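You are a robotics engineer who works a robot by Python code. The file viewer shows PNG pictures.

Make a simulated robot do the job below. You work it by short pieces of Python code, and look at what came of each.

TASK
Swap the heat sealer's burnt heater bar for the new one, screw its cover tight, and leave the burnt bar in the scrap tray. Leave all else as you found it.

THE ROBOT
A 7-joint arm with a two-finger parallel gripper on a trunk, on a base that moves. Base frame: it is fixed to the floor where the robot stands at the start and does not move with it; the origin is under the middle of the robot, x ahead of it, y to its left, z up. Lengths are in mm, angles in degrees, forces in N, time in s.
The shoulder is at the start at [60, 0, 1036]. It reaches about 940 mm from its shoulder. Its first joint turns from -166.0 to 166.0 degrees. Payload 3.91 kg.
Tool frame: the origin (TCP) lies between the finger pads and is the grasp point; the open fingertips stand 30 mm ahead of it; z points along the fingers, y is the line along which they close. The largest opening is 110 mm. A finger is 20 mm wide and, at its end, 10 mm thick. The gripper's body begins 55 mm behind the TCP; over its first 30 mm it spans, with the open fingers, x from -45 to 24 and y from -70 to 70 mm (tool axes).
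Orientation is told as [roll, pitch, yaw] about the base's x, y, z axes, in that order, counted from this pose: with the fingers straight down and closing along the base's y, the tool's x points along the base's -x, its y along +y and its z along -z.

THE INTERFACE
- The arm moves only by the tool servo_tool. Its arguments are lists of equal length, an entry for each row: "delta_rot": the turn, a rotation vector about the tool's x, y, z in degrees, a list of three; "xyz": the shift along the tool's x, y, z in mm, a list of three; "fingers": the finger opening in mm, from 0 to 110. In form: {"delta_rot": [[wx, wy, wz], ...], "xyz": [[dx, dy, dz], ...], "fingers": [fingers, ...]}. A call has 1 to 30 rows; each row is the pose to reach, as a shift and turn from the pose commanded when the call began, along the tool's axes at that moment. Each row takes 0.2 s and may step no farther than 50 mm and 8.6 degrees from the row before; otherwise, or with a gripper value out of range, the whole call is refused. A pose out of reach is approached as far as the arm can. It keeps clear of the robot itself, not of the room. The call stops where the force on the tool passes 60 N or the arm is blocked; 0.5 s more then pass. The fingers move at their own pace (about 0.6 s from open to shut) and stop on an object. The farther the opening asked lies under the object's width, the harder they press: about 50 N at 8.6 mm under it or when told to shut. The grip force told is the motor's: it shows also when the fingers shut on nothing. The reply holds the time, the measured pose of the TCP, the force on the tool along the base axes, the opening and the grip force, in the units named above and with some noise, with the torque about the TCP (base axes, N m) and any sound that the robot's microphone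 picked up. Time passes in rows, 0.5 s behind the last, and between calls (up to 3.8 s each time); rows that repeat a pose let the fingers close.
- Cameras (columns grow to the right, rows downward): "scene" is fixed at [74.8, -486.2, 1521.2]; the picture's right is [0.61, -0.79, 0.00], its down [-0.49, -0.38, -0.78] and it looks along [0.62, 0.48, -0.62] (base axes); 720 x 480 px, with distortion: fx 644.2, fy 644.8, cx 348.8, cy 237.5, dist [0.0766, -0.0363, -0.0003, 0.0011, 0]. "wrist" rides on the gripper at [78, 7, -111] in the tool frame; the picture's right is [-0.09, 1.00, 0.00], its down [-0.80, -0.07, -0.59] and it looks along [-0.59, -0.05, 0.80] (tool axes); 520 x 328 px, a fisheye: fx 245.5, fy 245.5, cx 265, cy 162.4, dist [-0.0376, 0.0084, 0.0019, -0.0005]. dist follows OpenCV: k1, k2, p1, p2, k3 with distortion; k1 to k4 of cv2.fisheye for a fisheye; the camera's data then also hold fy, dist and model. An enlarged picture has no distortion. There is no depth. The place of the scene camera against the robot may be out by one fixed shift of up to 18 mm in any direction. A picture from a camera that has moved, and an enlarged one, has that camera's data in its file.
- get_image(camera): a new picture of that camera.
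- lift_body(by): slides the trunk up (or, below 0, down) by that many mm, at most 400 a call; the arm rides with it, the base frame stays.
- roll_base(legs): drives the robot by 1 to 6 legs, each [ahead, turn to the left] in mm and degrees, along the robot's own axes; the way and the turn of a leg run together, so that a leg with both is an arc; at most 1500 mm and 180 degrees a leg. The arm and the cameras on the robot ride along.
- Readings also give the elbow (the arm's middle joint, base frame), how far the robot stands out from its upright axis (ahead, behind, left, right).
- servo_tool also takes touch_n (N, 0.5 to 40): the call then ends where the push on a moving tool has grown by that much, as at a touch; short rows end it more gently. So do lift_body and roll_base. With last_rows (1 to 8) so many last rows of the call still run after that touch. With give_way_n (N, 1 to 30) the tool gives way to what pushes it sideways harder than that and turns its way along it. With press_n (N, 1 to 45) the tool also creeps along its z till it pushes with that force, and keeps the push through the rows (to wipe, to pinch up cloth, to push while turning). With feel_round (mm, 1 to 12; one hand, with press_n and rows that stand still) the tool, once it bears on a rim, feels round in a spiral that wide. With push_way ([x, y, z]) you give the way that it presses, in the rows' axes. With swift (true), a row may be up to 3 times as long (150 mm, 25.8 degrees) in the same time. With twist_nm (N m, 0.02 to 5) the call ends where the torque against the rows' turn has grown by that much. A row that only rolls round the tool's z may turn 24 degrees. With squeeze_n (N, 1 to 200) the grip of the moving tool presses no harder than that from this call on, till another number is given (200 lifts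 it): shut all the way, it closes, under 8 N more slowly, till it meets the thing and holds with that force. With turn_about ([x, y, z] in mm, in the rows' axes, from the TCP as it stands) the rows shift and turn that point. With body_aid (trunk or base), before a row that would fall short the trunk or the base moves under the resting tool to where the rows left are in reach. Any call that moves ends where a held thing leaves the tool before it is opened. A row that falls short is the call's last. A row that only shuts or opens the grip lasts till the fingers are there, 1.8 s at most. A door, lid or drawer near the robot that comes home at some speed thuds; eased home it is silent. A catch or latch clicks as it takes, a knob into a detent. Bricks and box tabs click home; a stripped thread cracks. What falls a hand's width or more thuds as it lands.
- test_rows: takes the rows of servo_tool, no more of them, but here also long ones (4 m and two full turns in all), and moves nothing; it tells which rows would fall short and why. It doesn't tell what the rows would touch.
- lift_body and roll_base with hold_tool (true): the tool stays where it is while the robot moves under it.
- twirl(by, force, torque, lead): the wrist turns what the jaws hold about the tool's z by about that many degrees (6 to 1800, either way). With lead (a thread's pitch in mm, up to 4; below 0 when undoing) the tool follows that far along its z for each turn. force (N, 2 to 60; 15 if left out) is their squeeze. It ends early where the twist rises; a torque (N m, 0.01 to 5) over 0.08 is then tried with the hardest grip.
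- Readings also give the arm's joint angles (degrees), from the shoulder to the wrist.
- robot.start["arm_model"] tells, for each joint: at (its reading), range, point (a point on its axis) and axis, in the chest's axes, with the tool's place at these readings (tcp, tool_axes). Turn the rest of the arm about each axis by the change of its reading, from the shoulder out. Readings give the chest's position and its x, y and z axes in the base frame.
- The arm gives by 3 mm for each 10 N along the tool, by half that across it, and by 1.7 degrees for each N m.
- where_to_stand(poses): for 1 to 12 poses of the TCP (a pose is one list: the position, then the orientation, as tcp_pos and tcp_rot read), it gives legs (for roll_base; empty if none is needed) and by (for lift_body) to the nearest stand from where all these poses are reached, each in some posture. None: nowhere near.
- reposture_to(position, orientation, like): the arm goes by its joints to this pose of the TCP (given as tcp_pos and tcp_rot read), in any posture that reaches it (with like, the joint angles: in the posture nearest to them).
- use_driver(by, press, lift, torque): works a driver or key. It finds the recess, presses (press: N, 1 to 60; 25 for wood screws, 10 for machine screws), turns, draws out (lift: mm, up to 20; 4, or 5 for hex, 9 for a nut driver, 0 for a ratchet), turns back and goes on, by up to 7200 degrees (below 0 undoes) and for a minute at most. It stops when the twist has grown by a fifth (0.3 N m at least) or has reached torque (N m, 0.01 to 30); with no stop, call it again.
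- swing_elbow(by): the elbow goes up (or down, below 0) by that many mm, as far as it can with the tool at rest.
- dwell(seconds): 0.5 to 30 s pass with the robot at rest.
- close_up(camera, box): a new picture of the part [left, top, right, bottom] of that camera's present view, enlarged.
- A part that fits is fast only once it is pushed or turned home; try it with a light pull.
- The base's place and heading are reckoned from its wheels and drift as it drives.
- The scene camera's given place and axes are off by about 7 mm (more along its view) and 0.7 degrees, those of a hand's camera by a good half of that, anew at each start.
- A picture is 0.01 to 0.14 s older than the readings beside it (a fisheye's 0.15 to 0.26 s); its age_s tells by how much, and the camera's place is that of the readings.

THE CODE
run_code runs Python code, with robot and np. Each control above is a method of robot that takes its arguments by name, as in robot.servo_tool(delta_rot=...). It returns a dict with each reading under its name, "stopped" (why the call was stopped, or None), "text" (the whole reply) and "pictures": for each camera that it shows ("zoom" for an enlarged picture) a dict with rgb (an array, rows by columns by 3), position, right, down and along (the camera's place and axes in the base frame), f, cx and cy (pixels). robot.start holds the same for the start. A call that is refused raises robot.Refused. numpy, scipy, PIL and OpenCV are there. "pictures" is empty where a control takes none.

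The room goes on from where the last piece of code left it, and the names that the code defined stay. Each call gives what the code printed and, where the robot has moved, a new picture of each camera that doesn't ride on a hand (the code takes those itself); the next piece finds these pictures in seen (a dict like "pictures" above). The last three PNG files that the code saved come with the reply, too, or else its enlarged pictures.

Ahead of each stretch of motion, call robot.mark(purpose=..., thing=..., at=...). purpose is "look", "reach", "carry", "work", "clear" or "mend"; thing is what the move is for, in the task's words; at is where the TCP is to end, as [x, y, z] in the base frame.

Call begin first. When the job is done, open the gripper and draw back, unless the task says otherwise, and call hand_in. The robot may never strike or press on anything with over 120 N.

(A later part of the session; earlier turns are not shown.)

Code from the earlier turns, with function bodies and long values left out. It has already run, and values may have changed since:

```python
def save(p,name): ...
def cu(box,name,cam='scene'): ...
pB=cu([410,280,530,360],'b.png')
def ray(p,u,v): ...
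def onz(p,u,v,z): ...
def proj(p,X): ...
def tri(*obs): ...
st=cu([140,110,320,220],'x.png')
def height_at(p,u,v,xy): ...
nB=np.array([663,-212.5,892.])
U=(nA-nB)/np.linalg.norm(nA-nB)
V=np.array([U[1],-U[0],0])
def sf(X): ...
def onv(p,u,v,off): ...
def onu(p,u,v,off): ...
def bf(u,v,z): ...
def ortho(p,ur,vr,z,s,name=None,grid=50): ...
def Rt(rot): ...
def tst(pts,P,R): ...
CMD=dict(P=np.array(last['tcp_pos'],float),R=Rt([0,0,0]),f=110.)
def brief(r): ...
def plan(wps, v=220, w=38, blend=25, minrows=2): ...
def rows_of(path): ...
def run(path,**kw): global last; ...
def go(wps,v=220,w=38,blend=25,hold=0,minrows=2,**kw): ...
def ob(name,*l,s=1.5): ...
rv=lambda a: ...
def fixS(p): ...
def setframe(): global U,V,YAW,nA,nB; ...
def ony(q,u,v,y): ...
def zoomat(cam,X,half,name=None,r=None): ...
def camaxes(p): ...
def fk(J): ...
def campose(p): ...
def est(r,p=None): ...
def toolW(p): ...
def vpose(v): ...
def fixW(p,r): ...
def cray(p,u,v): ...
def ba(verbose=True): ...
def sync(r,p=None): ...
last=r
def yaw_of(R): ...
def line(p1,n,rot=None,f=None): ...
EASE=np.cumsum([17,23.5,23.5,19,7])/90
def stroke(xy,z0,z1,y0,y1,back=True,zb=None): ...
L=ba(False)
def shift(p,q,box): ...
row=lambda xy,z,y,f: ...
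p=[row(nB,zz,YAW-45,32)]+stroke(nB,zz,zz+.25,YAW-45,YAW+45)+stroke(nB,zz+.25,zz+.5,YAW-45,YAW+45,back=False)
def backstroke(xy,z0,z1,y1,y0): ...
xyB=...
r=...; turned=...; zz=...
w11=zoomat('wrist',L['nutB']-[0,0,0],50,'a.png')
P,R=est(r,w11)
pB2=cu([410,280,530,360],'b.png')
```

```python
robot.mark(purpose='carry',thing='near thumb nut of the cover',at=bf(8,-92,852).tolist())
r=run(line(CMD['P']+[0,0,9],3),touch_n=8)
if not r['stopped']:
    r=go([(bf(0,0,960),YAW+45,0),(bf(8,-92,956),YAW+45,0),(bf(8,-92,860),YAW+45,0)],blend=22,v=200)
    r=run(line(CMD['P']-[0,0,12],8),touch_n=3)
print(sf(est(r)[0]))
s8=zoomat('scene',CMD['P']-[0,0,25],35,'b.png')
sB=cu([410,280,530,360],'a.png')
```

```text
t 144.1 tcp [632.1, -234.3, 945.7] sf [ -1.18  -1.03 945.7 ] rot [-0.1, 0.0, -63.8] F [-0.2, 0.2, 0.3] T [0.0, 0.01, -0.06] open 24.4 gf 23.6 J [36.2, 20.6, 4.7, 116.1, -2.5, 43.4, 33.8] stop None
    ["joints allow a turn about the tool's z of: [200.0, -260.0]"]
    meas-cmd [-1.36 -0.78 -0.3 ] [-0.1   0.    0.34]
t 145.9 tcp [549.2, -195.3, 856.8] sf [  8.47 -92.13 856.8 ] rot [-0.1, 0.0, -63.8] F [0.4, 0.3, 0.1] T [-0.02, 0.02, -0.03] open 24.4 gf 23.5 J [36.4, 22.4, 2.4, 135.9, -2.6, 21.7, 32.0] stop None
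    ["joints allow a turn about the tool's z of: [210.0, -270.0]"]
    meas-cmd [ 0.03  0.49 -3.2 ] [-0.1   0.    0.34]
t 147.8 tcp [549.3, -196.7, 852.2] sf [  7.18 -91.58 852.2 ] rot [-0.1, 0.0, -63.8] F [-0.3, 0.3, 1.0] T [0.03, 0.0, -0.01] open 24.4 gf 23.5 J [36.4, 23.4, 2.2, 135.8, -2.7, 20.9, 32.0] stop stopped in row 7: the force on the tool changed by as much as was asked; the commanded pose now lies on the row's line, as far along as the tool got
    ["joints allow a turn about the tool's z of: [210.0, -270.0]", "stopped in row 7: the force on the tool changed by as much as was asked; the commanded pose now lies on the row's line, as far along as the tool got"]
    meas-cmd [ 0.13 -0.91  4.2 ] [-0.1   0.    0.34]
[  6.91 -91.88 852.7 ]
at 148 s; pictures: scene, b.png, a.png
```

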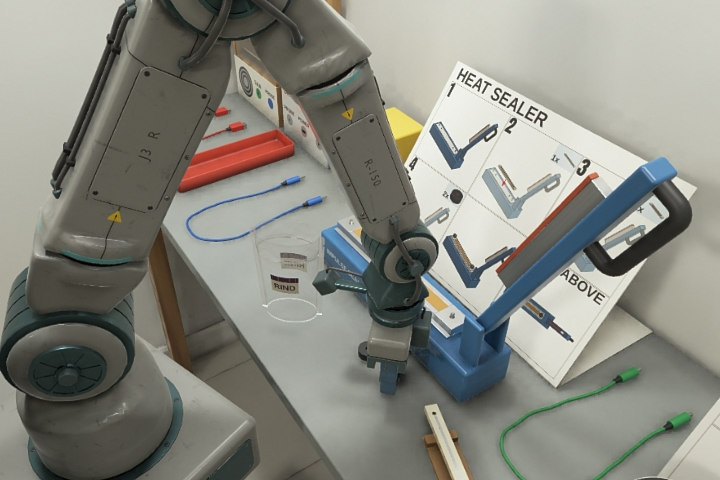

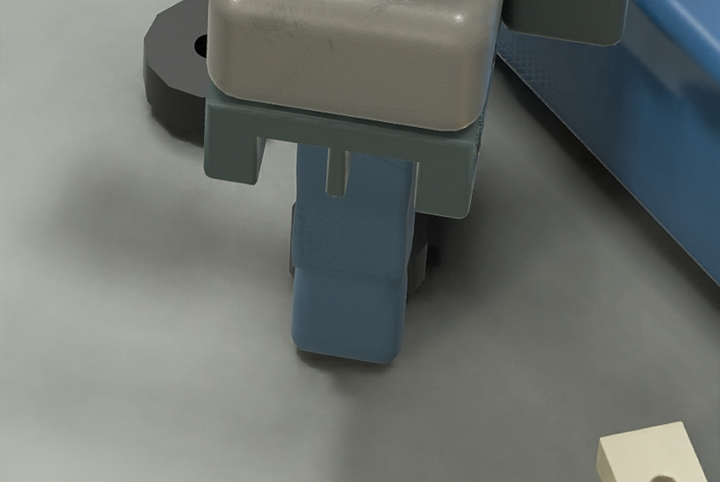

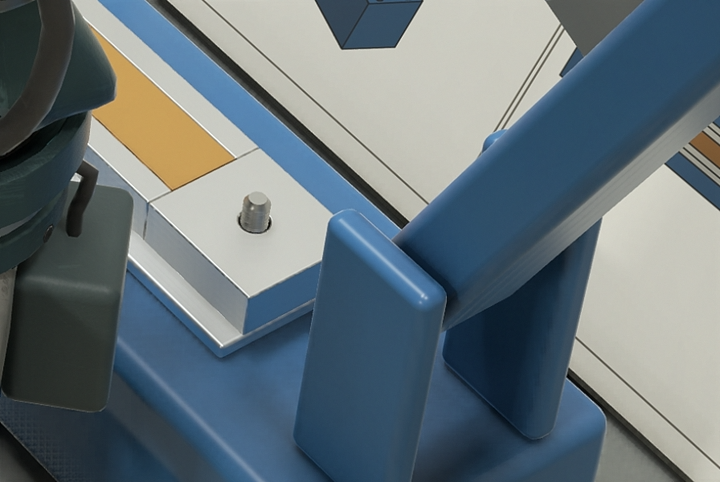

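```python
NUTB_PARK=CMD['P'].copy()
CMD['P']=bf(7.4,-91.9,852.3); CMD['R']=Rt([-0.08,0,YAW+45.25])
robot.mark(purpose='clear',thing='near thumb nut of the cover',at=bf(7.4,-92,890).tolist())
r=run(line(CMD['P'],1,f=40))
robot.mark(purpose='reach',thing='cover',at=bf(120,0,918).tolist())
r=go([(bf(7.4,-92,895),YAW+43,42),(bf(50,-65,952),YAW+22,46),(bf(120,0,958),YAW,46),(bf(120,0,936),YAW,46)],blend=22,v=190)
W12=robot.get_image(camera='wrist')['pictures']['wrist']; save(W12,'a.png'); R12=r
w12=cu([190,0,340,200],'b.png','wrist')
P,R=est(r,W12); print(sf(P),yaw_of(R)); print(proj(fixW(w12,r),[bf(190,-9,897.6),bf(190,9,897.6),bf(80,-9,897.6),bf(80,9,897.6)]))
```

```text
t 148.4 tcp [549.3, -196.7, 852.1] sf [  7.18 -91.58 852.1 ] rot [-0.1, 0.0, -63.8] F [0.6, -0.4, 0.2] T [-0.04, -0.04, 0.02] open 40.1 gf 0.1 J [36.3, 23.4, 2.2, 135.8, -2.7, 20.9, 32.0] stop None
    ['mean force: [-0.38, 0.15, -0.01]', "joints allow a turn about the tool's z of: [210.0, -270.0]"]
    meas-cmd [ 0.23 -0.31 -0.2 ] [-0.02  0.    0.09]
t 150.7 tcp [670.7, -119.8, 936.9] sf [119.64  -2.11 936.9 ] rot [0.2, 0.0, -109.0] F [-0.2, 0.4, -0.8] T [0.01, -0.01, -0.01] open 45.3 gf 0.0 J [14.1, 20.1, -2.5, 119.1, 1.4, 40.7, 91.4] stop None
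    ["joints allow a turn about the tool's z of: [140.0, -320.0]"]
    meas-cmd [-2.11  0.36  0.9 ] [0.2  0.   0.14]
[119.63  -1.93 936.82] [   0.11    0.03 -109.03]
[[187.17  97.6 ]
 [262.15  89.36]
 [239.64 455.03]
 [289.03 451.36]]
at 151 s; pictures: scene, a.png, b.png
```

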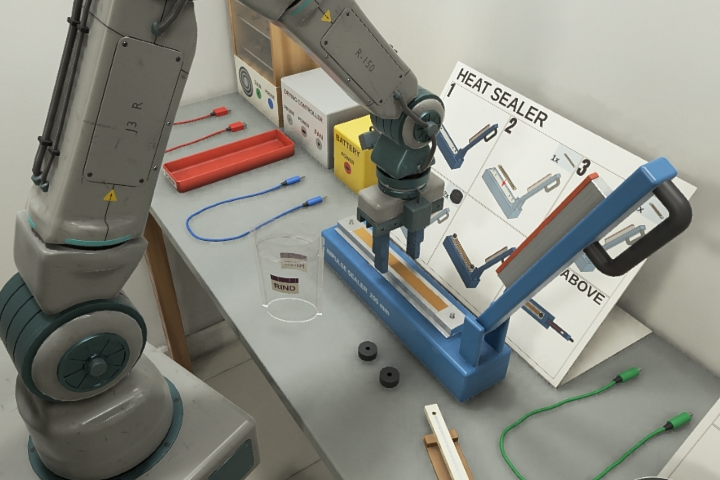

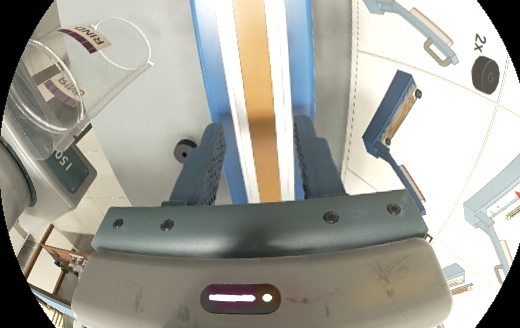

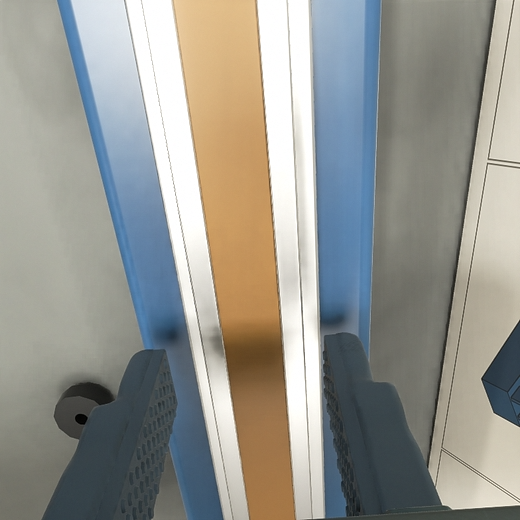

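```python
CMD['P']=bf(119.7,-1.6,936.6); CMD['R']=Rt([0.08,0.02,YAW+0.1])
r=go([(bf(120,0,917.5),YAW,42)],v=60)
r=run(line(CMD['P'],1,f=0),squeeze_n=35); R13=r
w13=cu([190,0,340,200],'c.png','wrist'); P,R=est(r,w13); print(sf(P),yaw_of(R)); COVER_POSE=(P,R)
sA13=cu([315,195,405,255],'a.png'); sB13=cu([410,280,530,360],'b.png')
```

```text
t 152.0 tcp [673.1, -121.6, 918.1] sf [118.73   0.74 918.1 ] rot [0.0, 0.0, -109.2] F [0.3, 0.2, 0.4] T [0.04, 0.01, 0.04] open 41.9 gf 0.1 J [13.9, 22.5, -2.6, 119.5, 1.6, 38.0, 91.4] stop None
    ["joints allow a turn about the tool's z of: [140.0, -320.0]"]
    meas-cmd [ 0.29 -1.44  0.6 ] [ 0.    0.   -0.06]
t 153.2 tcp [673.2, -121.6, 917.9] sf [118.76   0.84 917.9 ] rot [0.0, 0.0, -109.2] F [-0.6, 0.1, -0.5] T [0.02, 0.0, -0.02] open 31.1 gf 30.0 J [13.9, 22.6, -2.6, 119.5, 1.6, 38.0, 91.4] stop None
    ['mean force: [-0.22, -0.03, -0.07]', "joints allow a turn about the tool's z of: [140.0, -320.0]"]
    meas-cmd [ 0.39 -1.44  0.4 ] [ 0.    0.   -0.06]
[119.69   0.48 917.22] [  -0.03   -0.01 -109.12]
at 153 s; pictures: scene, c.png, a.png, b.png
```

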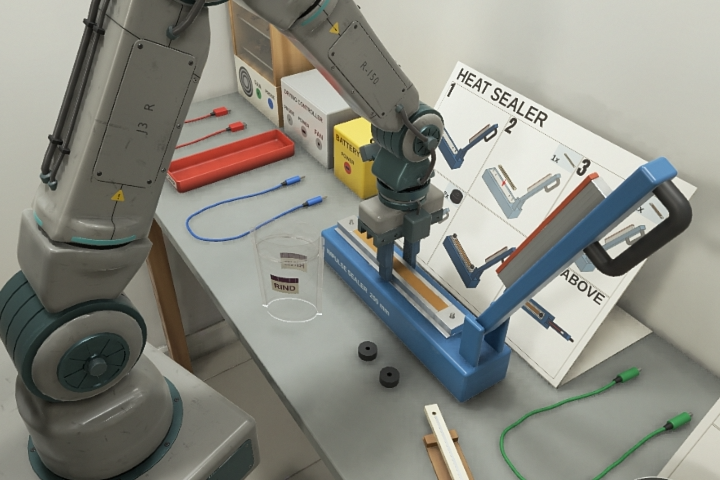

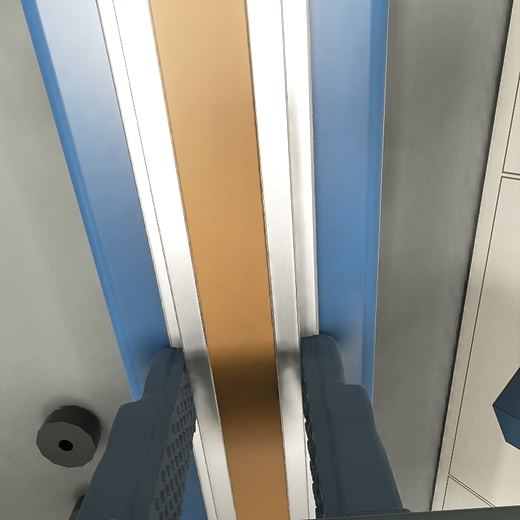

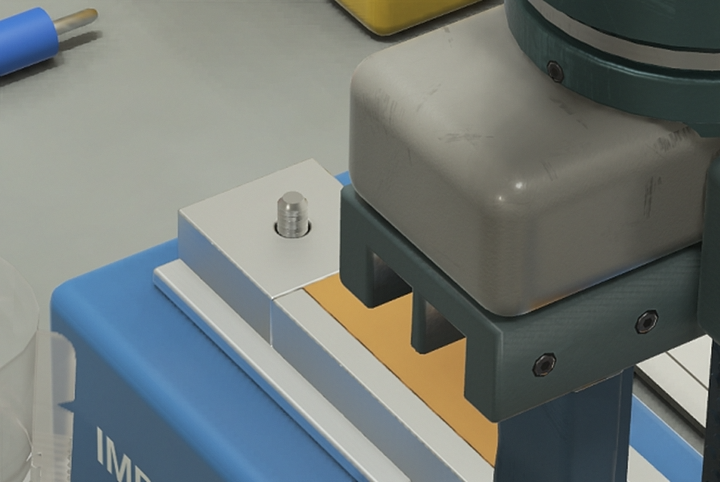

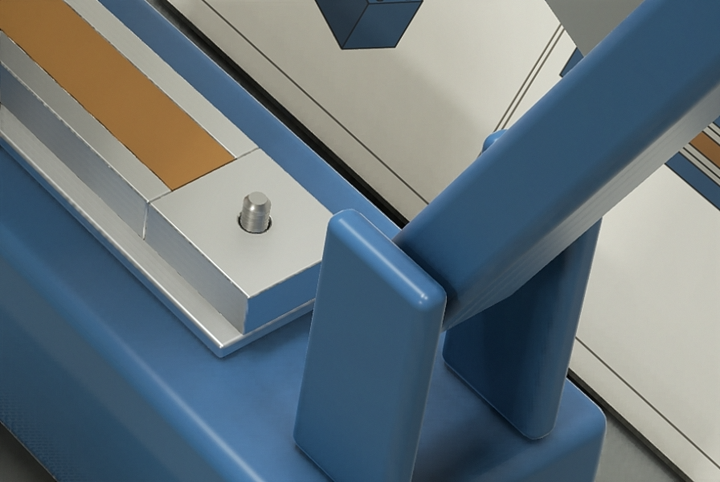

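```python
print('stud top',height_at(fixS(sB13),257,198,L['nutB']),height_at(fixS(sA13),292,197,L['nutA']))
robot.mark(purpose='carry',thing='cover',at=bf(0,-170,853).tolist())
r=run(line(CMD['P']+[0,0,25],5),touch_n=10); R14=r
w14=cu([190,0,340,200],'c.png','wrist'); P,R=est(r,w14); print(sf(P),yaw_of(R)); COVER_HOVER=(P,R)
sA14=cu([315,185,405,245],'a.png'); sB14=cu([410,280,530,360],'b.png')
```

```text
stud top [ 633.41 -233.4   904.53] [712.05  -6.66 904.86]
t 154.6 tcp [672.3, -119.6, 941.1] sf [120.36  -0.67 941.1 ] rot [0.0, -0.1, -109.1] F [0.4, 0.0, -0.8] T [0.02, -0.03, -0.01] open 31.1 gf 29.9 J [13.7, 19.9, -2.9, 118.4, 1.5, 41.8, 91.5] stop None
    ["joints allow a turn about the tool's z of: [140.0, -320.0]"]
    meas-cmd [-0.51  0.56 -1.4 ] [ 0.   -0.1   0.04]
[120.3   -0.22 941.73] [  -0.01   -0.03 -109.12]
at 155 s; pictures: scene, c.png, a.png, b.png
```

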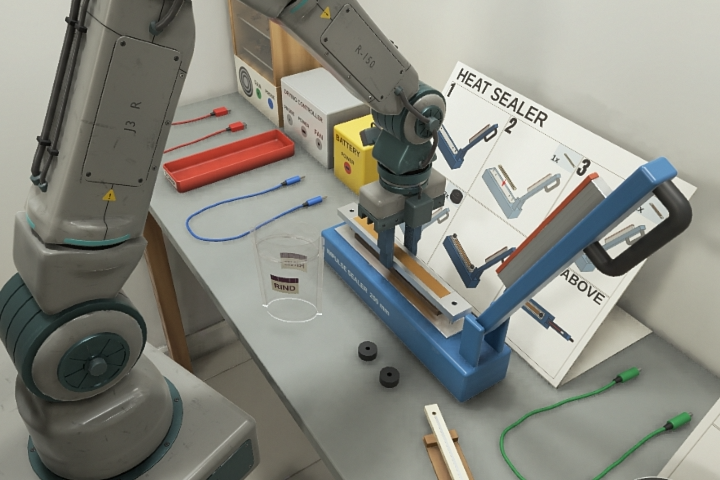

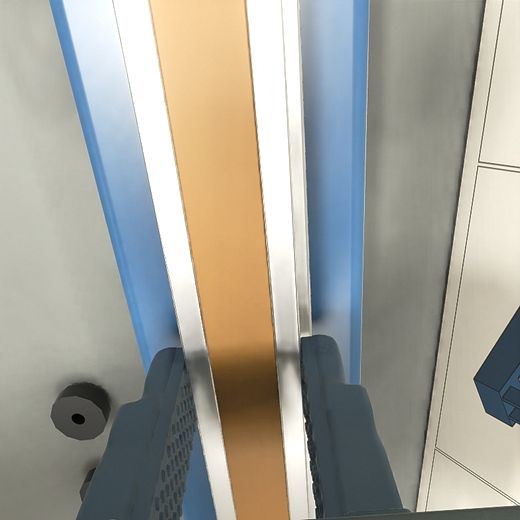

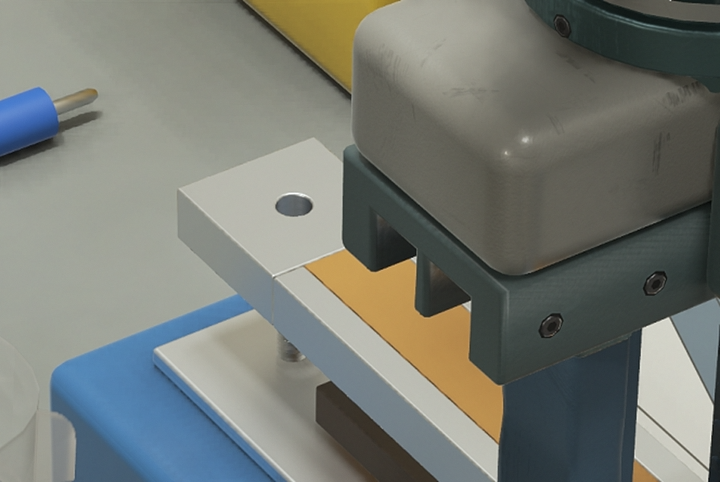

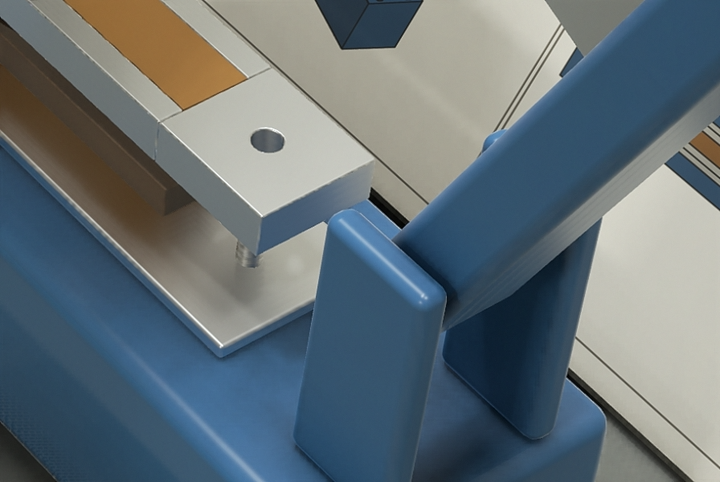

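```python
r=go([(bf(120,-4,1005),YAW,0),(bf(85,-75,1028),YAW,0),(bf(-5,-170,1018),YAW,0),(bf(-5,-170,862),YAW,0)],blend=30,v=190)
r=run(line(CMD['P']-[0,0,14],9),touch_n=3)
print(sf(est(r)[0]))
W15=robot.get_image(camera='wrist')['pictures']['wrist']; save(W15,'a.png')
```

```text
t 157.3 tcp [473.1, -182.3, 889.4] sf [  -4.2  -168.29  889.4 ] rot [-0.1, 0.0, -109.2] F [-0.4, -0.5, -1.5] T [0.03, 0.0, 0.01] open 31.1 gf 30.0 J [26.2, 11.0, -15.7, 146.9, 7.6, 22.8, 60.4] stop None
    ['out of reach, approached as far as the arm can: row 12 (row 12: joint 4 at its end (1 is at the shoulder); short by 19.0 mm and 0.0 degrees)', "joints allow a turn about the tool's z of: [170.0, -310.0]"]
    meas-cmd [ 1.88  0.19 27.4 ] [-0.1   0.   -0.06]
t 159.7 tcp [472.6, -185.2, 875.3] sf [  -7.11 -167.81  875.3 ] rot [-0.1, 0.0, -109.2] F [-0.2, 0.5, -1.2] T [0.01, -0.01, -0.03] open 31.1 gf 30.9 J [27.8, 13.9, -14.4, 146.9, 10.0, 20.0, 57.9] stop None
    ["joints allow a turn about the tool's z of: [170.0, -310.0]"]
    meas-cmd [ 1.38 -2.71 27.3 ] [-0.1   0.   -0.06]
[  -6.77 -167.46  876.09]
at 160 s; pictures: scene, a.png
```

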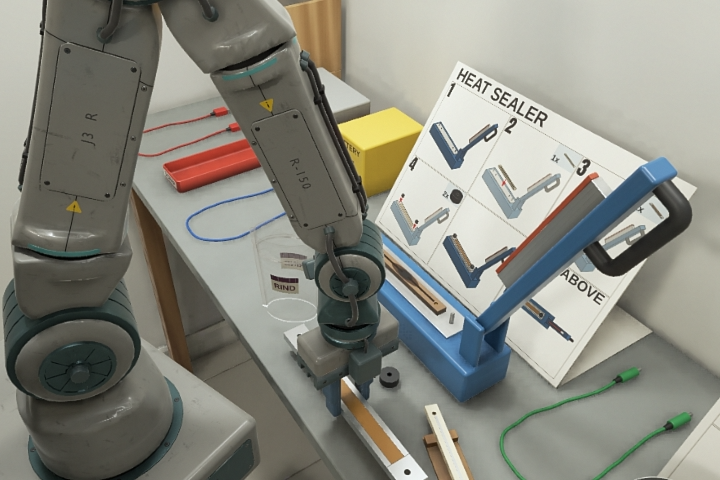

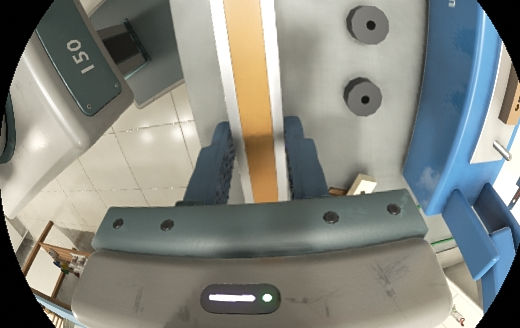

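```python
print(last['trunk travel left (down, up)'],last['chest position'])
sync(last,W15)
def test(path): return robot.test_rows(**rows_of(np.array(path)))['text']
def wristdist(J):
    P,R=fk(J); return np.linalg.norm(P-R[:,2]*205-np.array([60,0,0]))
print(wristdist(last['joint angles']),wristdist([27.8, 13.9, -14.4, 145, 10.0, 20.0, 57.9]))
for u,v in((-20,-167),(-22,-165)):
    X=bf(u,v,852); print(np.linalg.norm(X+[0,0,205]-np.array(last['chest position'])-[60,0,0]),test(line(X,3,rot=[0,0,YAW])))
sO=cu([315,195,495,345],'a.png')
sc=cu([330,380,480,480],'b.png')
```

```text
[-482.0, 128.0] [204.6, -0.8, 1037.9]
281.9729475028635 293.1093638957086
284.51501509367284 every row is in reach
287.16450117584236 every row is in reach
at 160 s; pictures: scene, a.png, b.png
```

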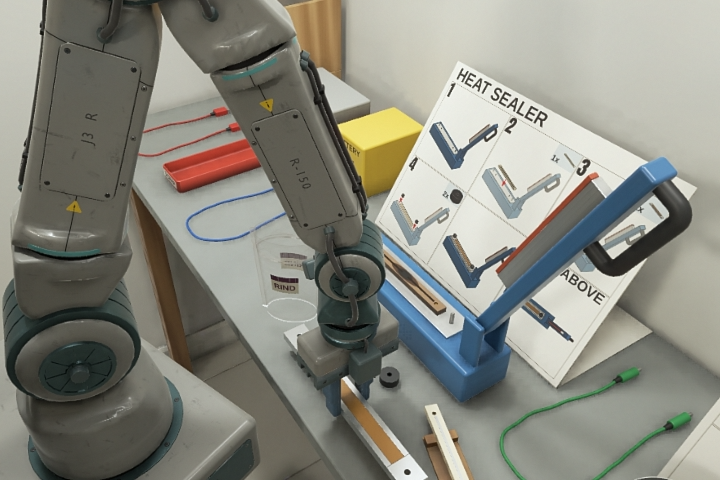

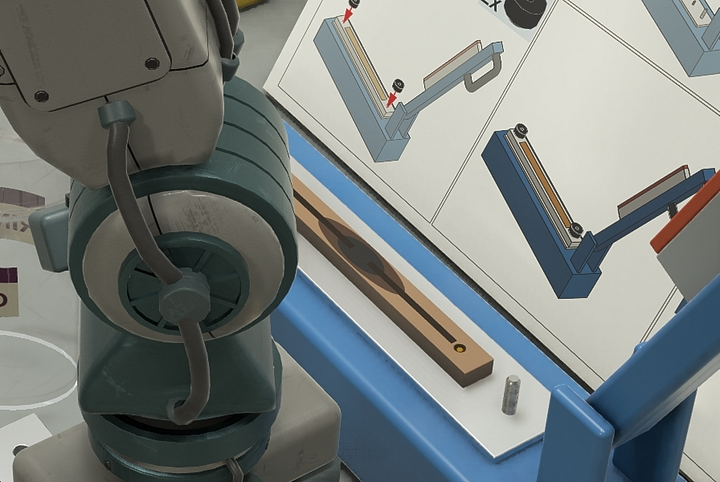

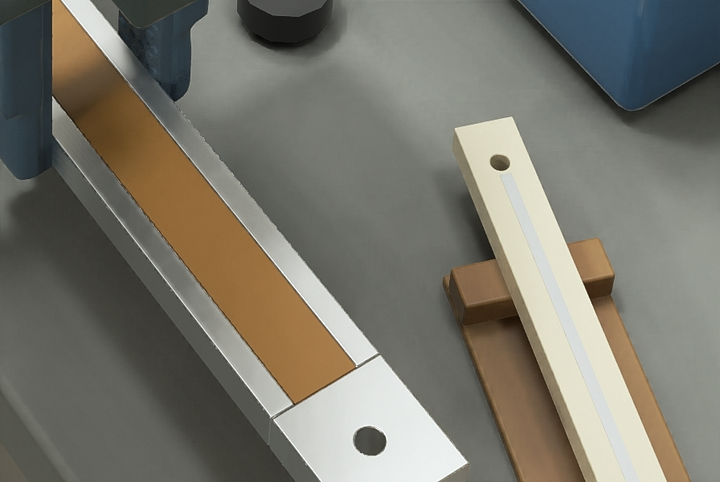

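```python
_run=run
def run(path,**kw):
    r=_run(path,**kw)
    if 'out of reach' in r['text']: sync(r); raise RuntimeError('fell short')
    return r
robot.mark(purpose='carry',thing='cover',at=bf(-22,-167,852).tolist())
p=np.vstack([line(bf(-22,-167,860),5,rot=[0,0,YAW])]+[row(bf(-22,-167,0),z,YAW,0) for z in np.arange(858.5,847,-1.5)])
r=run(p,touch_n=3)
W15=robot.get_image(camera='wrist')['pictures']['wrist']; save(W15,'a.png'); P,R=est(r,W15); print(sf(P),yaw_of(R)); R15=r
sc=cu([330,380,480,480],'b.png')
```

```text
t 163.0 tcp [468.6, -198.5, 850.6] sf [ -20.98 -167.23  850.6 ] rot [-0.1, 0.1, -109.2] F [0.6, 0.4, 0.5] T [0.05, -0.03, -0.06] open 31.1 gf 31.0 J [34.0, 19.3, -11.0, 146.4, 13.9, 15.2, 51.3] stop stopped in row 13: the force on the tool changed by as much as was asked; the commanded pose now lies on the row's line, as far along as the tool got
    ["joints allow a turn about the tool's z of: [180.0, -310.0]", "stopped in row 13: the force on the tool changed by as much as was asked; the commanded pose now lies on the row's line, as far along as the tool got"]
    meas-cmd [0.12 1.04 2.6 ] [-0.1   0.1  -0.06]
[ -21.61 -167.71  850.83] [  -0.13    0.08 -109.22]
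at 163 s; pictures: scene, a.png, b.png
```

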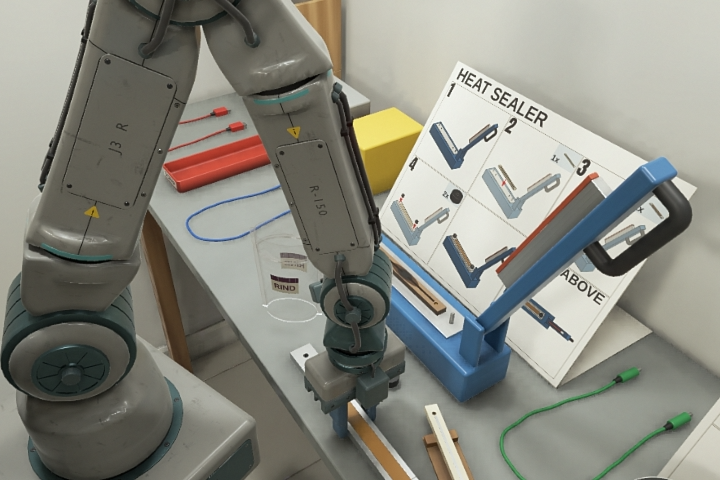

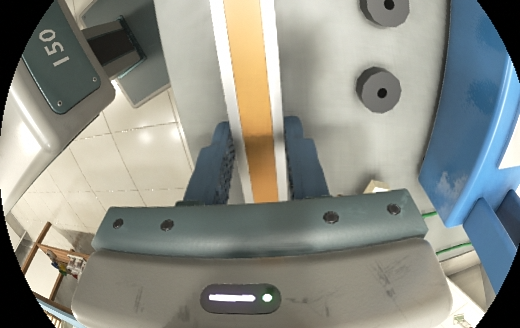

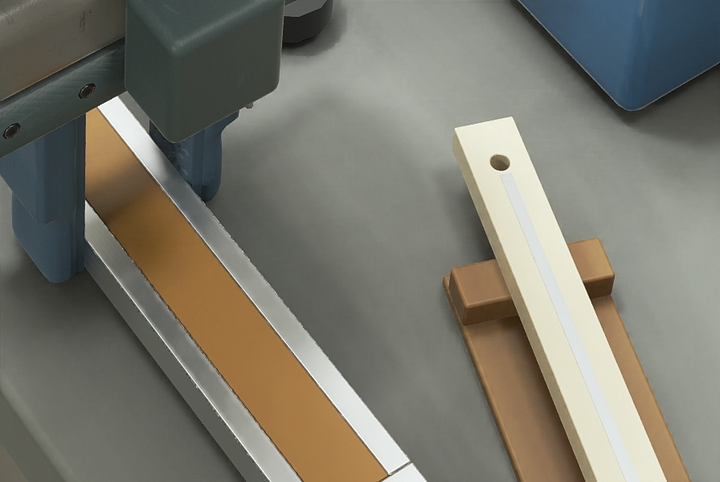

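```python
COVER_PARK=(P.copy(),R.copy()); sC15=cu([270,320,390,400],'c.png')
CMD['P']=bf(-21.8,-167.5,850.9); CMD['R']=Rt([-0.1,0.05,YAW-0.05])
robot.mark(purpose='clear',thing='cover',at=bf(-22,-167,885).tolist())
r=run(line(CMD['P'],1,f=46))
robot.mark(purpose='reach',thing='burnt heater bar',at=bf(137,0,917).tolist())
path=plan([(bf(-22,-167,895),YAW,46),(bf(45,-70,958),YAW,38),(bf(137,0,960),YAW,30),(bf(137,0,934),YAW,30)],blend=22,v=190)
t=test(path); print(t)
if t.startswith('every'):
    r=run(path); R16=r
    w16=cu([190,0,340,200],'b.png','wrist'); P,R=est(r,w16); print(sf(P),yaw_of(R))
    sB16=cu([410,280,530,360],'a.png')
    print(proj(fixW(w16,r),[bf(207,0,894)]))
```

```text
t 163.6 tcp [468.5, -198.5, 850.6] sf [ -21.01 -167.32  850.6 ] rot [-0.1, 0.1, -109.2] F [0.1, -0.1, -0.4] T [0.01, -0.01, -0.01] open 46.5 gf 0.1 J [34.0, 19.3, -11.0, 146.4, 14.0, 15.2, 51.3] stop None
    ['mean force: [-0.25, 0.04, 0.47]', "joints allow a turn about the tool's z of: [180.0, -310.0]"]
    meas-cmd [ 0.43  0.68 -0.3 ] [-0.    0.05 -0.01]
every row is in reach
t 166.2 tcp [679.6, -103.3, 933.9] sf [138.15   0.88 933.9 ] rot [-0.2, 0.1, -109.3] F [0.2, 0.1, 0.0] T [0.01, -0.01, 0.0] open 30.9 gf 0.0 J [5.3, 21.1, -10.1, 118.5, 5.5, 41.0, 90.4] stop None
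    ["joints allow a turn about the tool's z of: [130.0, -320.0]"]
    meas-cmd [ 1.21  0.8  -0.1 ] [-0.2   0.1  -0.16]
[137.37   0.57 934.14] [  -0.2     0.02 -109.35]
[214.15  98.06]
at 166 s; pictures: scene, c.png, b.png, a.png
```

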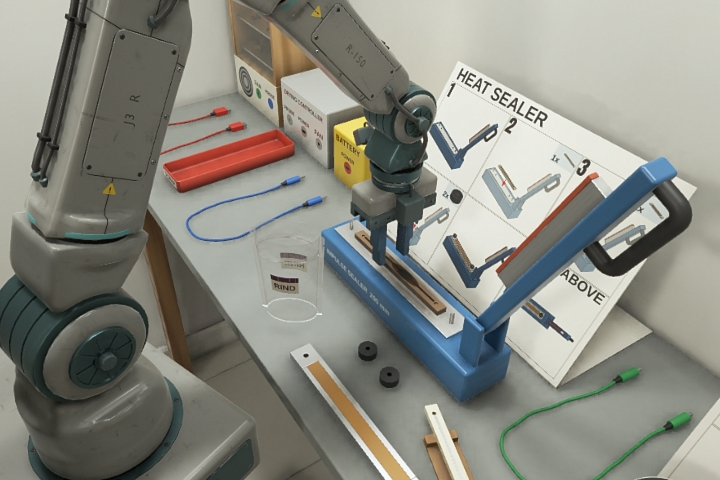

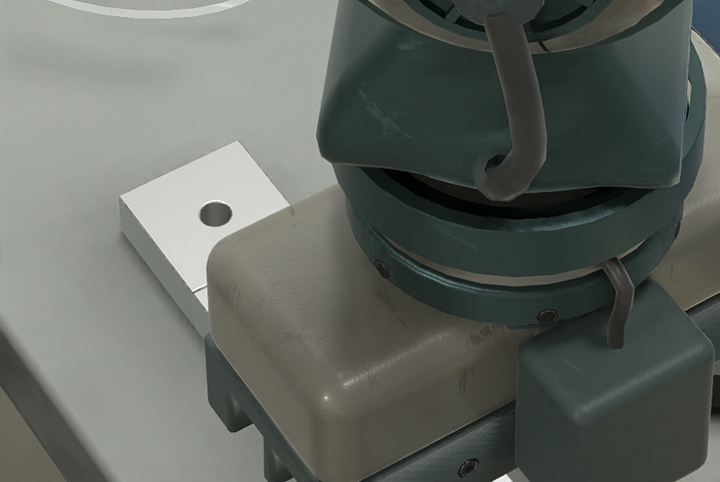

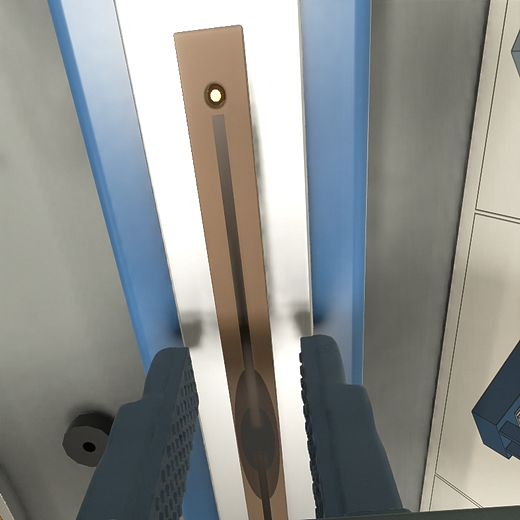

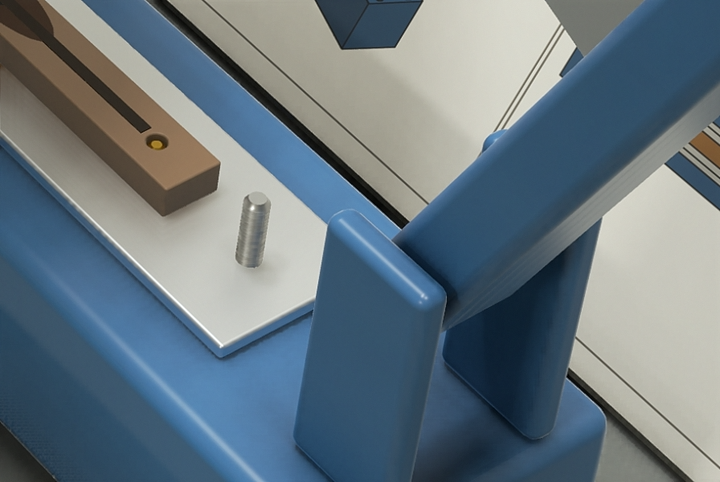

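```python
q=fixS(sB16); b=onz(q,164,216,885); print(sf(b),height_at(q,164,191,b)); zb=height_at(q,164,191,b)[2]; print('holeB',sf(onz(q,157,141.5,zb)),'holeA',sf(onz(fixW(w16,R16),215.5,96,zb)))
CMD['P']=bf(137.3,0.4,934.1); CMD['R']=Rt([-0.15,0.02,YAW-0.15])
r=run(line(bf(137,0,916.8),5,rot=[0,0,YAW],f=25),touch_n=4)
r=run(line(CMD['P'],1,f=0),squeeze_n=35); R17=r
w17=cu([190,0,340,200],'c.png','wrist'); P,R=est(r,w17); print(sf(P),yaw_of(R)); BAR_POSE=(P,R)
w17z=cu([220,0,290,60],'a.png','wrist')
sB17=cu([410,280,530,360],'b.png')
```

```text
[ 20.78  -6.84 885.  ] [ 633.5  -211.02  892.72]
holeB [ 34.26   1.27 892.72] holeA [207.31   0.28 892.72]
t 167.5 tcp [678.3, -104.9, 917.0] sf [136.21   0.18 917.  ] rot [-0.1, 0.0, -109.1] F [0.3, 0.1, -0.4] T [-0.01, 0.03, -0.02] open 25.1 gf 0.0 J [5.7, 22.9, -9.8, 119.2, 6.2, 38.4, 89.4] stop None
    ["joints allow a turn about the tool's z of: [130.0, -320.0]"]
    meas-cmd [-0.09 -0.8   0.2 ] [-0.1   0.    0.04]
t 168.3 tcp [678.4, -104.8, 916.8] sf [136.34   0.24 916.8 ] rot [0.0, 0.0, -109.1] F [-0.5, 1.4, 0.7] T [0.03, -0.01, 0.03] open 14.9 gf 33.4 J [5.7, 23.0, -9.8, 119.2, 6.2, 38.4, 89.4] stop None
    ['mean force: [0.14, -0.17, 0.04]', "joints allow a turn about the tool's z of: [130.0, -320.0]"]
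    meas-cmd [ 0.01 -0.7   0.  ] [0.   0.   0.04]
[136.49  -0.05 916.98] [  -0.08   -0.   -109.1 ]
at 168 s; pictures: scene, c.png, a.png, b.png
```

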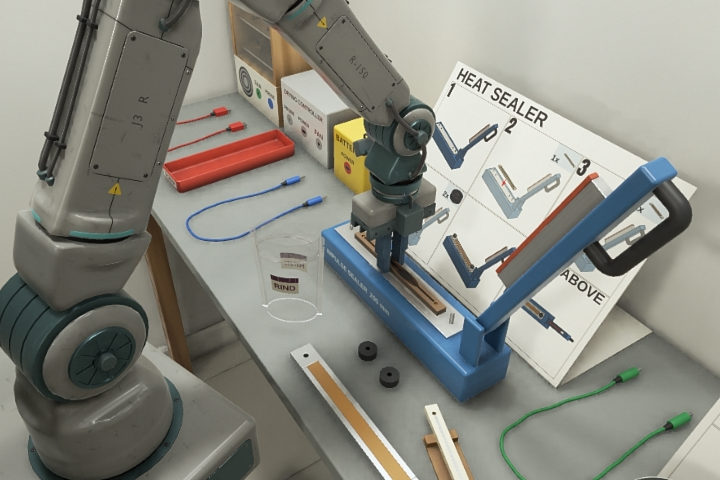

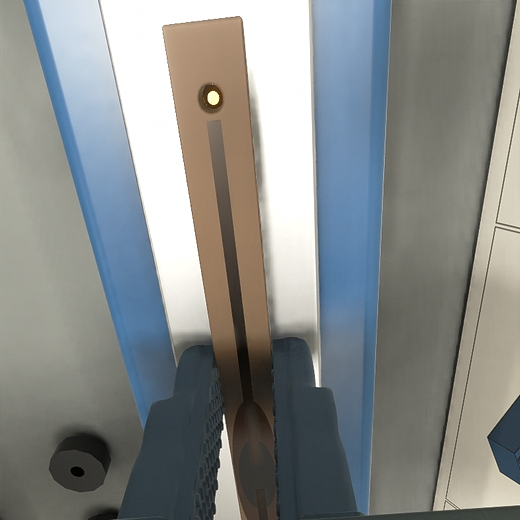

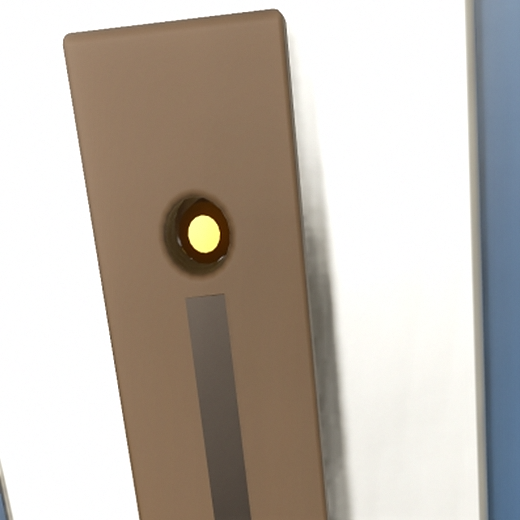

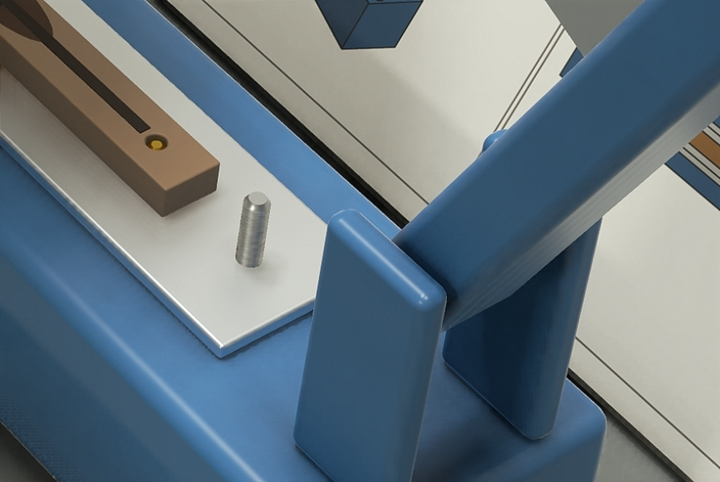

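```python
tr=[onz(fixS(st),u,v,819.3+25) for u,v in ((93,242),(147,308),(617,153),(545,97))]; print([sf(t) for t in tr]); TRAY=np.mean(tr,0); print(sf(TRAY))
robot.mark(purpose='carry',thing='burnt heater bar',at=(TRAY-17*V+[0,0,10]).tolist())
r=run(line(CMD['P']+[0,0,11],4),touch_n=15); R18=r
w18=cu([190,0,340,200],'c.png','wrist'); P,R=est(r,w18); print(sf(P),yaw_of(R)); BAR_HOVER=(P,R)
w18z=cu([220,0,290,60],'a.png','wrist')
sB18=cu([410,280,530,360],'b.png')
```

```text
[array([ 643.09, -162.12,  844.3 ]), array([ 576.01, -161.62,  844.3 ]), array([581.18,  87.71, 844.3 ]), array([650.7 ,  84.29, 844.3 ])]
[612.74 -37.94 844.3 ]
t 169.6 tcp [679.1, -104.9, 926.5] sf [136.47   0.94 926.5 ] rot [-0.1, 0.0, -109.1] F [-0.1, -0.4, -0.8] T [0.01, -0.03, -0.03] open 14.9 gf 32.5 J [5.4, 21.8, -10.0, 118.7, 5.9, 40.1, 89.7] stop None
    ["joints allow a turn about the tool's z of: [130.0, -320.0]"]
    meas-cmd [ 0.71 -0.8  -1.3 ] [-0.1   0.    0.04]
[137.2    0.34 927.23] [  -0.17    0.03 -109.09]
at 170 s; pictures: scene, c.png, a.png, b.png
```

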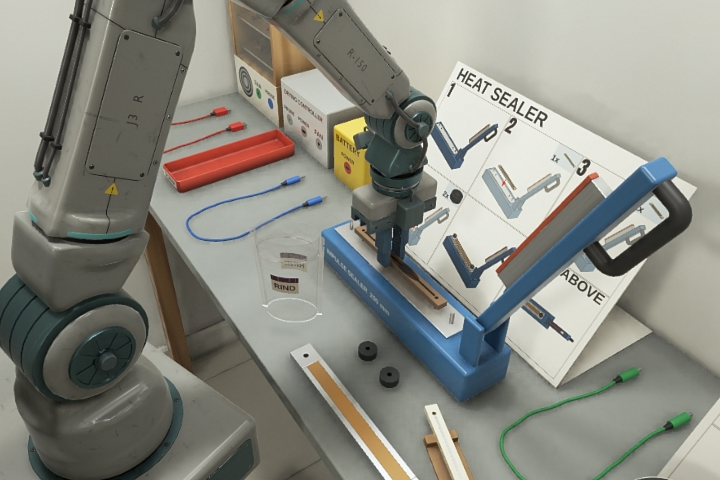

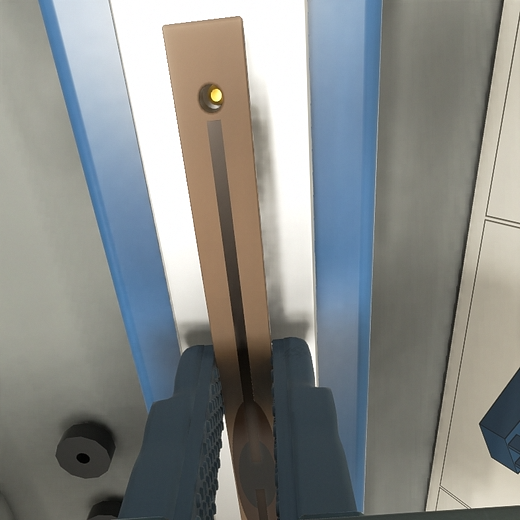

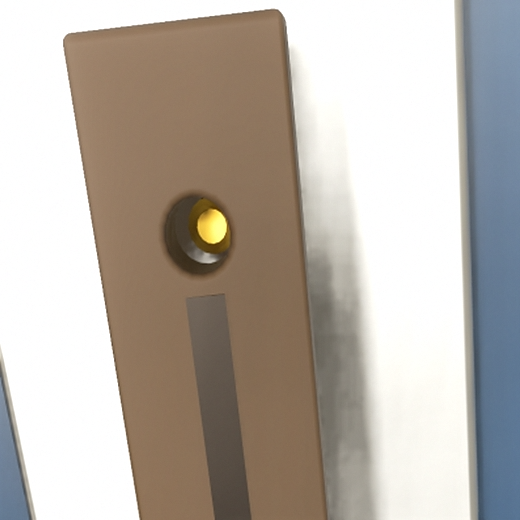

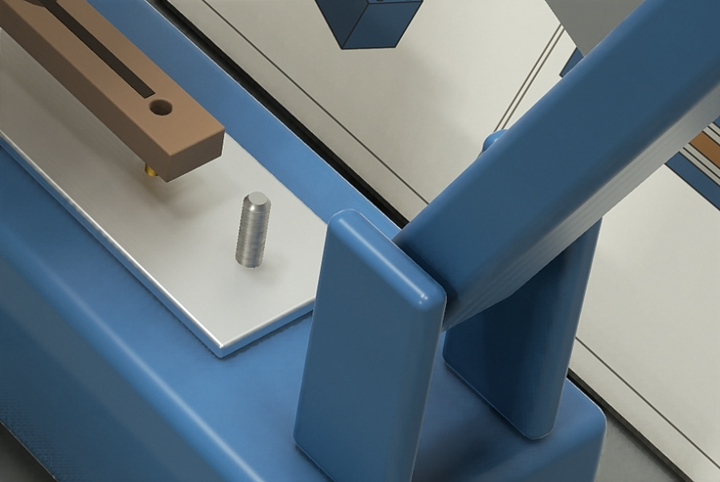

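```python
path=plan([(bf(137,0,968),YAW,0),(bf(280,-12,975),YAW+18,0),(bf(612.5,-55,955),YAW+88,0),(bf(612.5,-55,885),YAW+91,0)],blend=28,v=220)
t=test(path); print(t,len(path))
if t.startswith('every'):
    r=run(path); R19=r
    W19=robot.get_image(camera='wrist')['pictures']['wrist']; save(W19,'a.png'); P,R=est(r,W19); print(sf(P),yaw_of(R),r['trunk travel left (down, up)'])
    s19=cu([140,90,320,210],'b.png'); sP=cu([315,195,495,345],'c.png')
    sPA=robot.close_up(camera='scene',box=[315,195,405,255])['pictures']['zoom']; sPB=robot.close_up(camera='scene',box=[410,280,530,360])['pictures']['zoom']
```

```text
every row is in reach 17
t 173.4 tcp [780.3, 365.0, 882.7] sf [613.58 -57.56 882.7 ] rot [0.0, 0.0, -18.0] F [0.4, -0.1, 0.0] T [0.01, 0.04, -0.01] open 14.9 gf 32.5 J [-27.2, 51.7, 14.5, 72.3, -13.4, 57.5, 61.5] stop None
    ["joints allow a turn about the tool's z of: [150.0, -260.0]"]
    meas-cmd [-2.07  1.86 -2.3 ] [0.   0.   0.14]
[613.69 -57.21 883.3 ] [  0.06  -0.02 -17.99] [-482.0, 128.0]
at 173 s; pictures: scene, a.png, b.png, c.png
```

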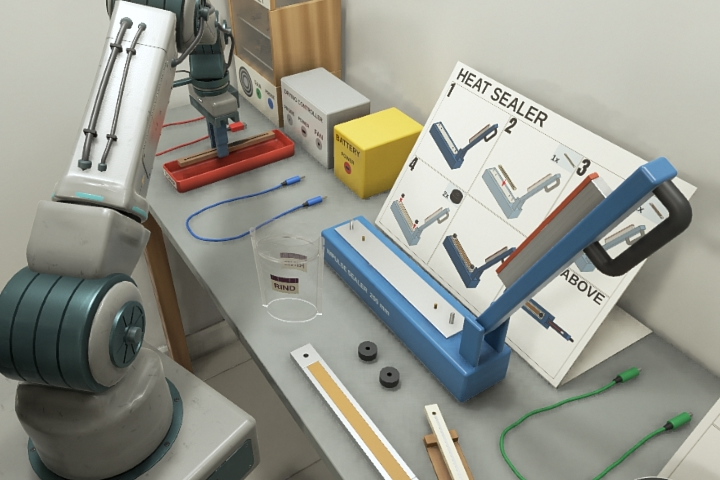

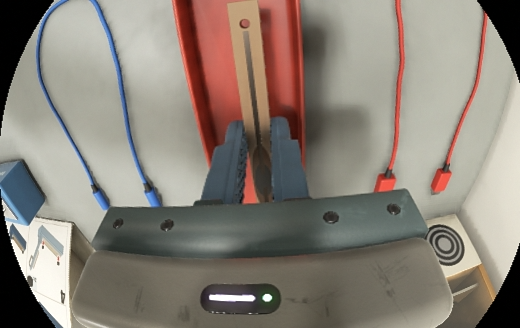

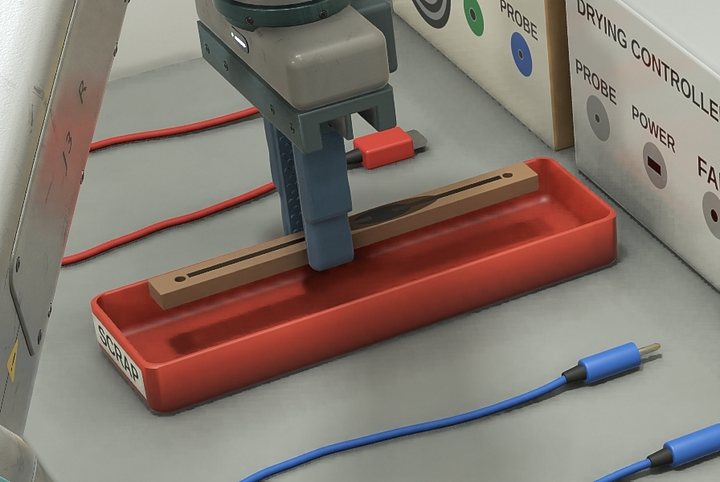

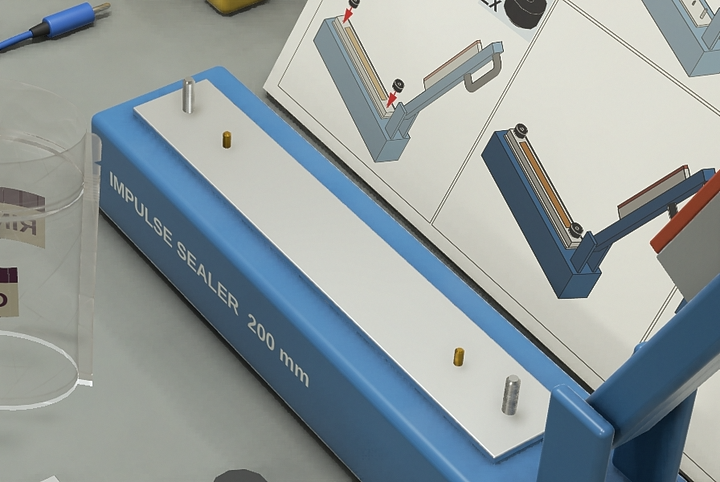

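```python
q=fixW(W19,R19); e=[sf(onz(q,u,v,844)) for u,v in((173,2),(205,150),(300,2),(305,140))]; print(e)
uc=np.mean([x[0] for x in e]); print(uc)
sync(last,W19)
uc=float(np.clip(uc,608,616))
p=np.vstack([line(bf(uc,-56,862),5,rot=[0,0,YAW+91])]+[row(bf(uc,-56,0),z,YAW+91,0) for z in np.arange(860,848,-1.6)])
r=run(p,touch_n=3); print(sf(est(r)[0]))
W19=robot.get_image(camera='wrist')['pictures']['wrist']; save(W19,'a.png'); s19=cu([140,90,320,210],'b.png')
```

```text
[array([ 569.29, -148.54,  844.  ]), array([571.52, -40.31, 844.  ]), array([ 643.75, -138.72,  844.  ]), array([645.33, -43.26, 844.  ])]
607.4722229354354
t 176.3 tcp [780.9, 356.0, 854.9] sf [605.27 -54.04 854.9 ] rot [-0.1, 0.0, -18.0] F [0.3, 0.1, 0.6] T [-0.05, 0.02, 0.0] open 14.9 gf 32.8 J [-26.0, 53.7, 15.4, 73.9, -15.3, 54.4, 62.2] stop stopped in row 12: the force on the tool changed by as much as was asked; the commanded pose now lies on the row's line, as far along as the tool got
    ["joints allow a turn about the tool's z of: [150.0, -260.0]", "stopped in row 12: the force on the tool changed by as much as was asked; the commanded pose now lies on the row's line, as far along as the tool got"]
    meas-cmd [ 0.95 -3.22  6.1 ] [-0.1   0.    0.14]
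[606.04 -53.88 854.5 ]
at 176 s; pictures: scene, a.png, b.png
```

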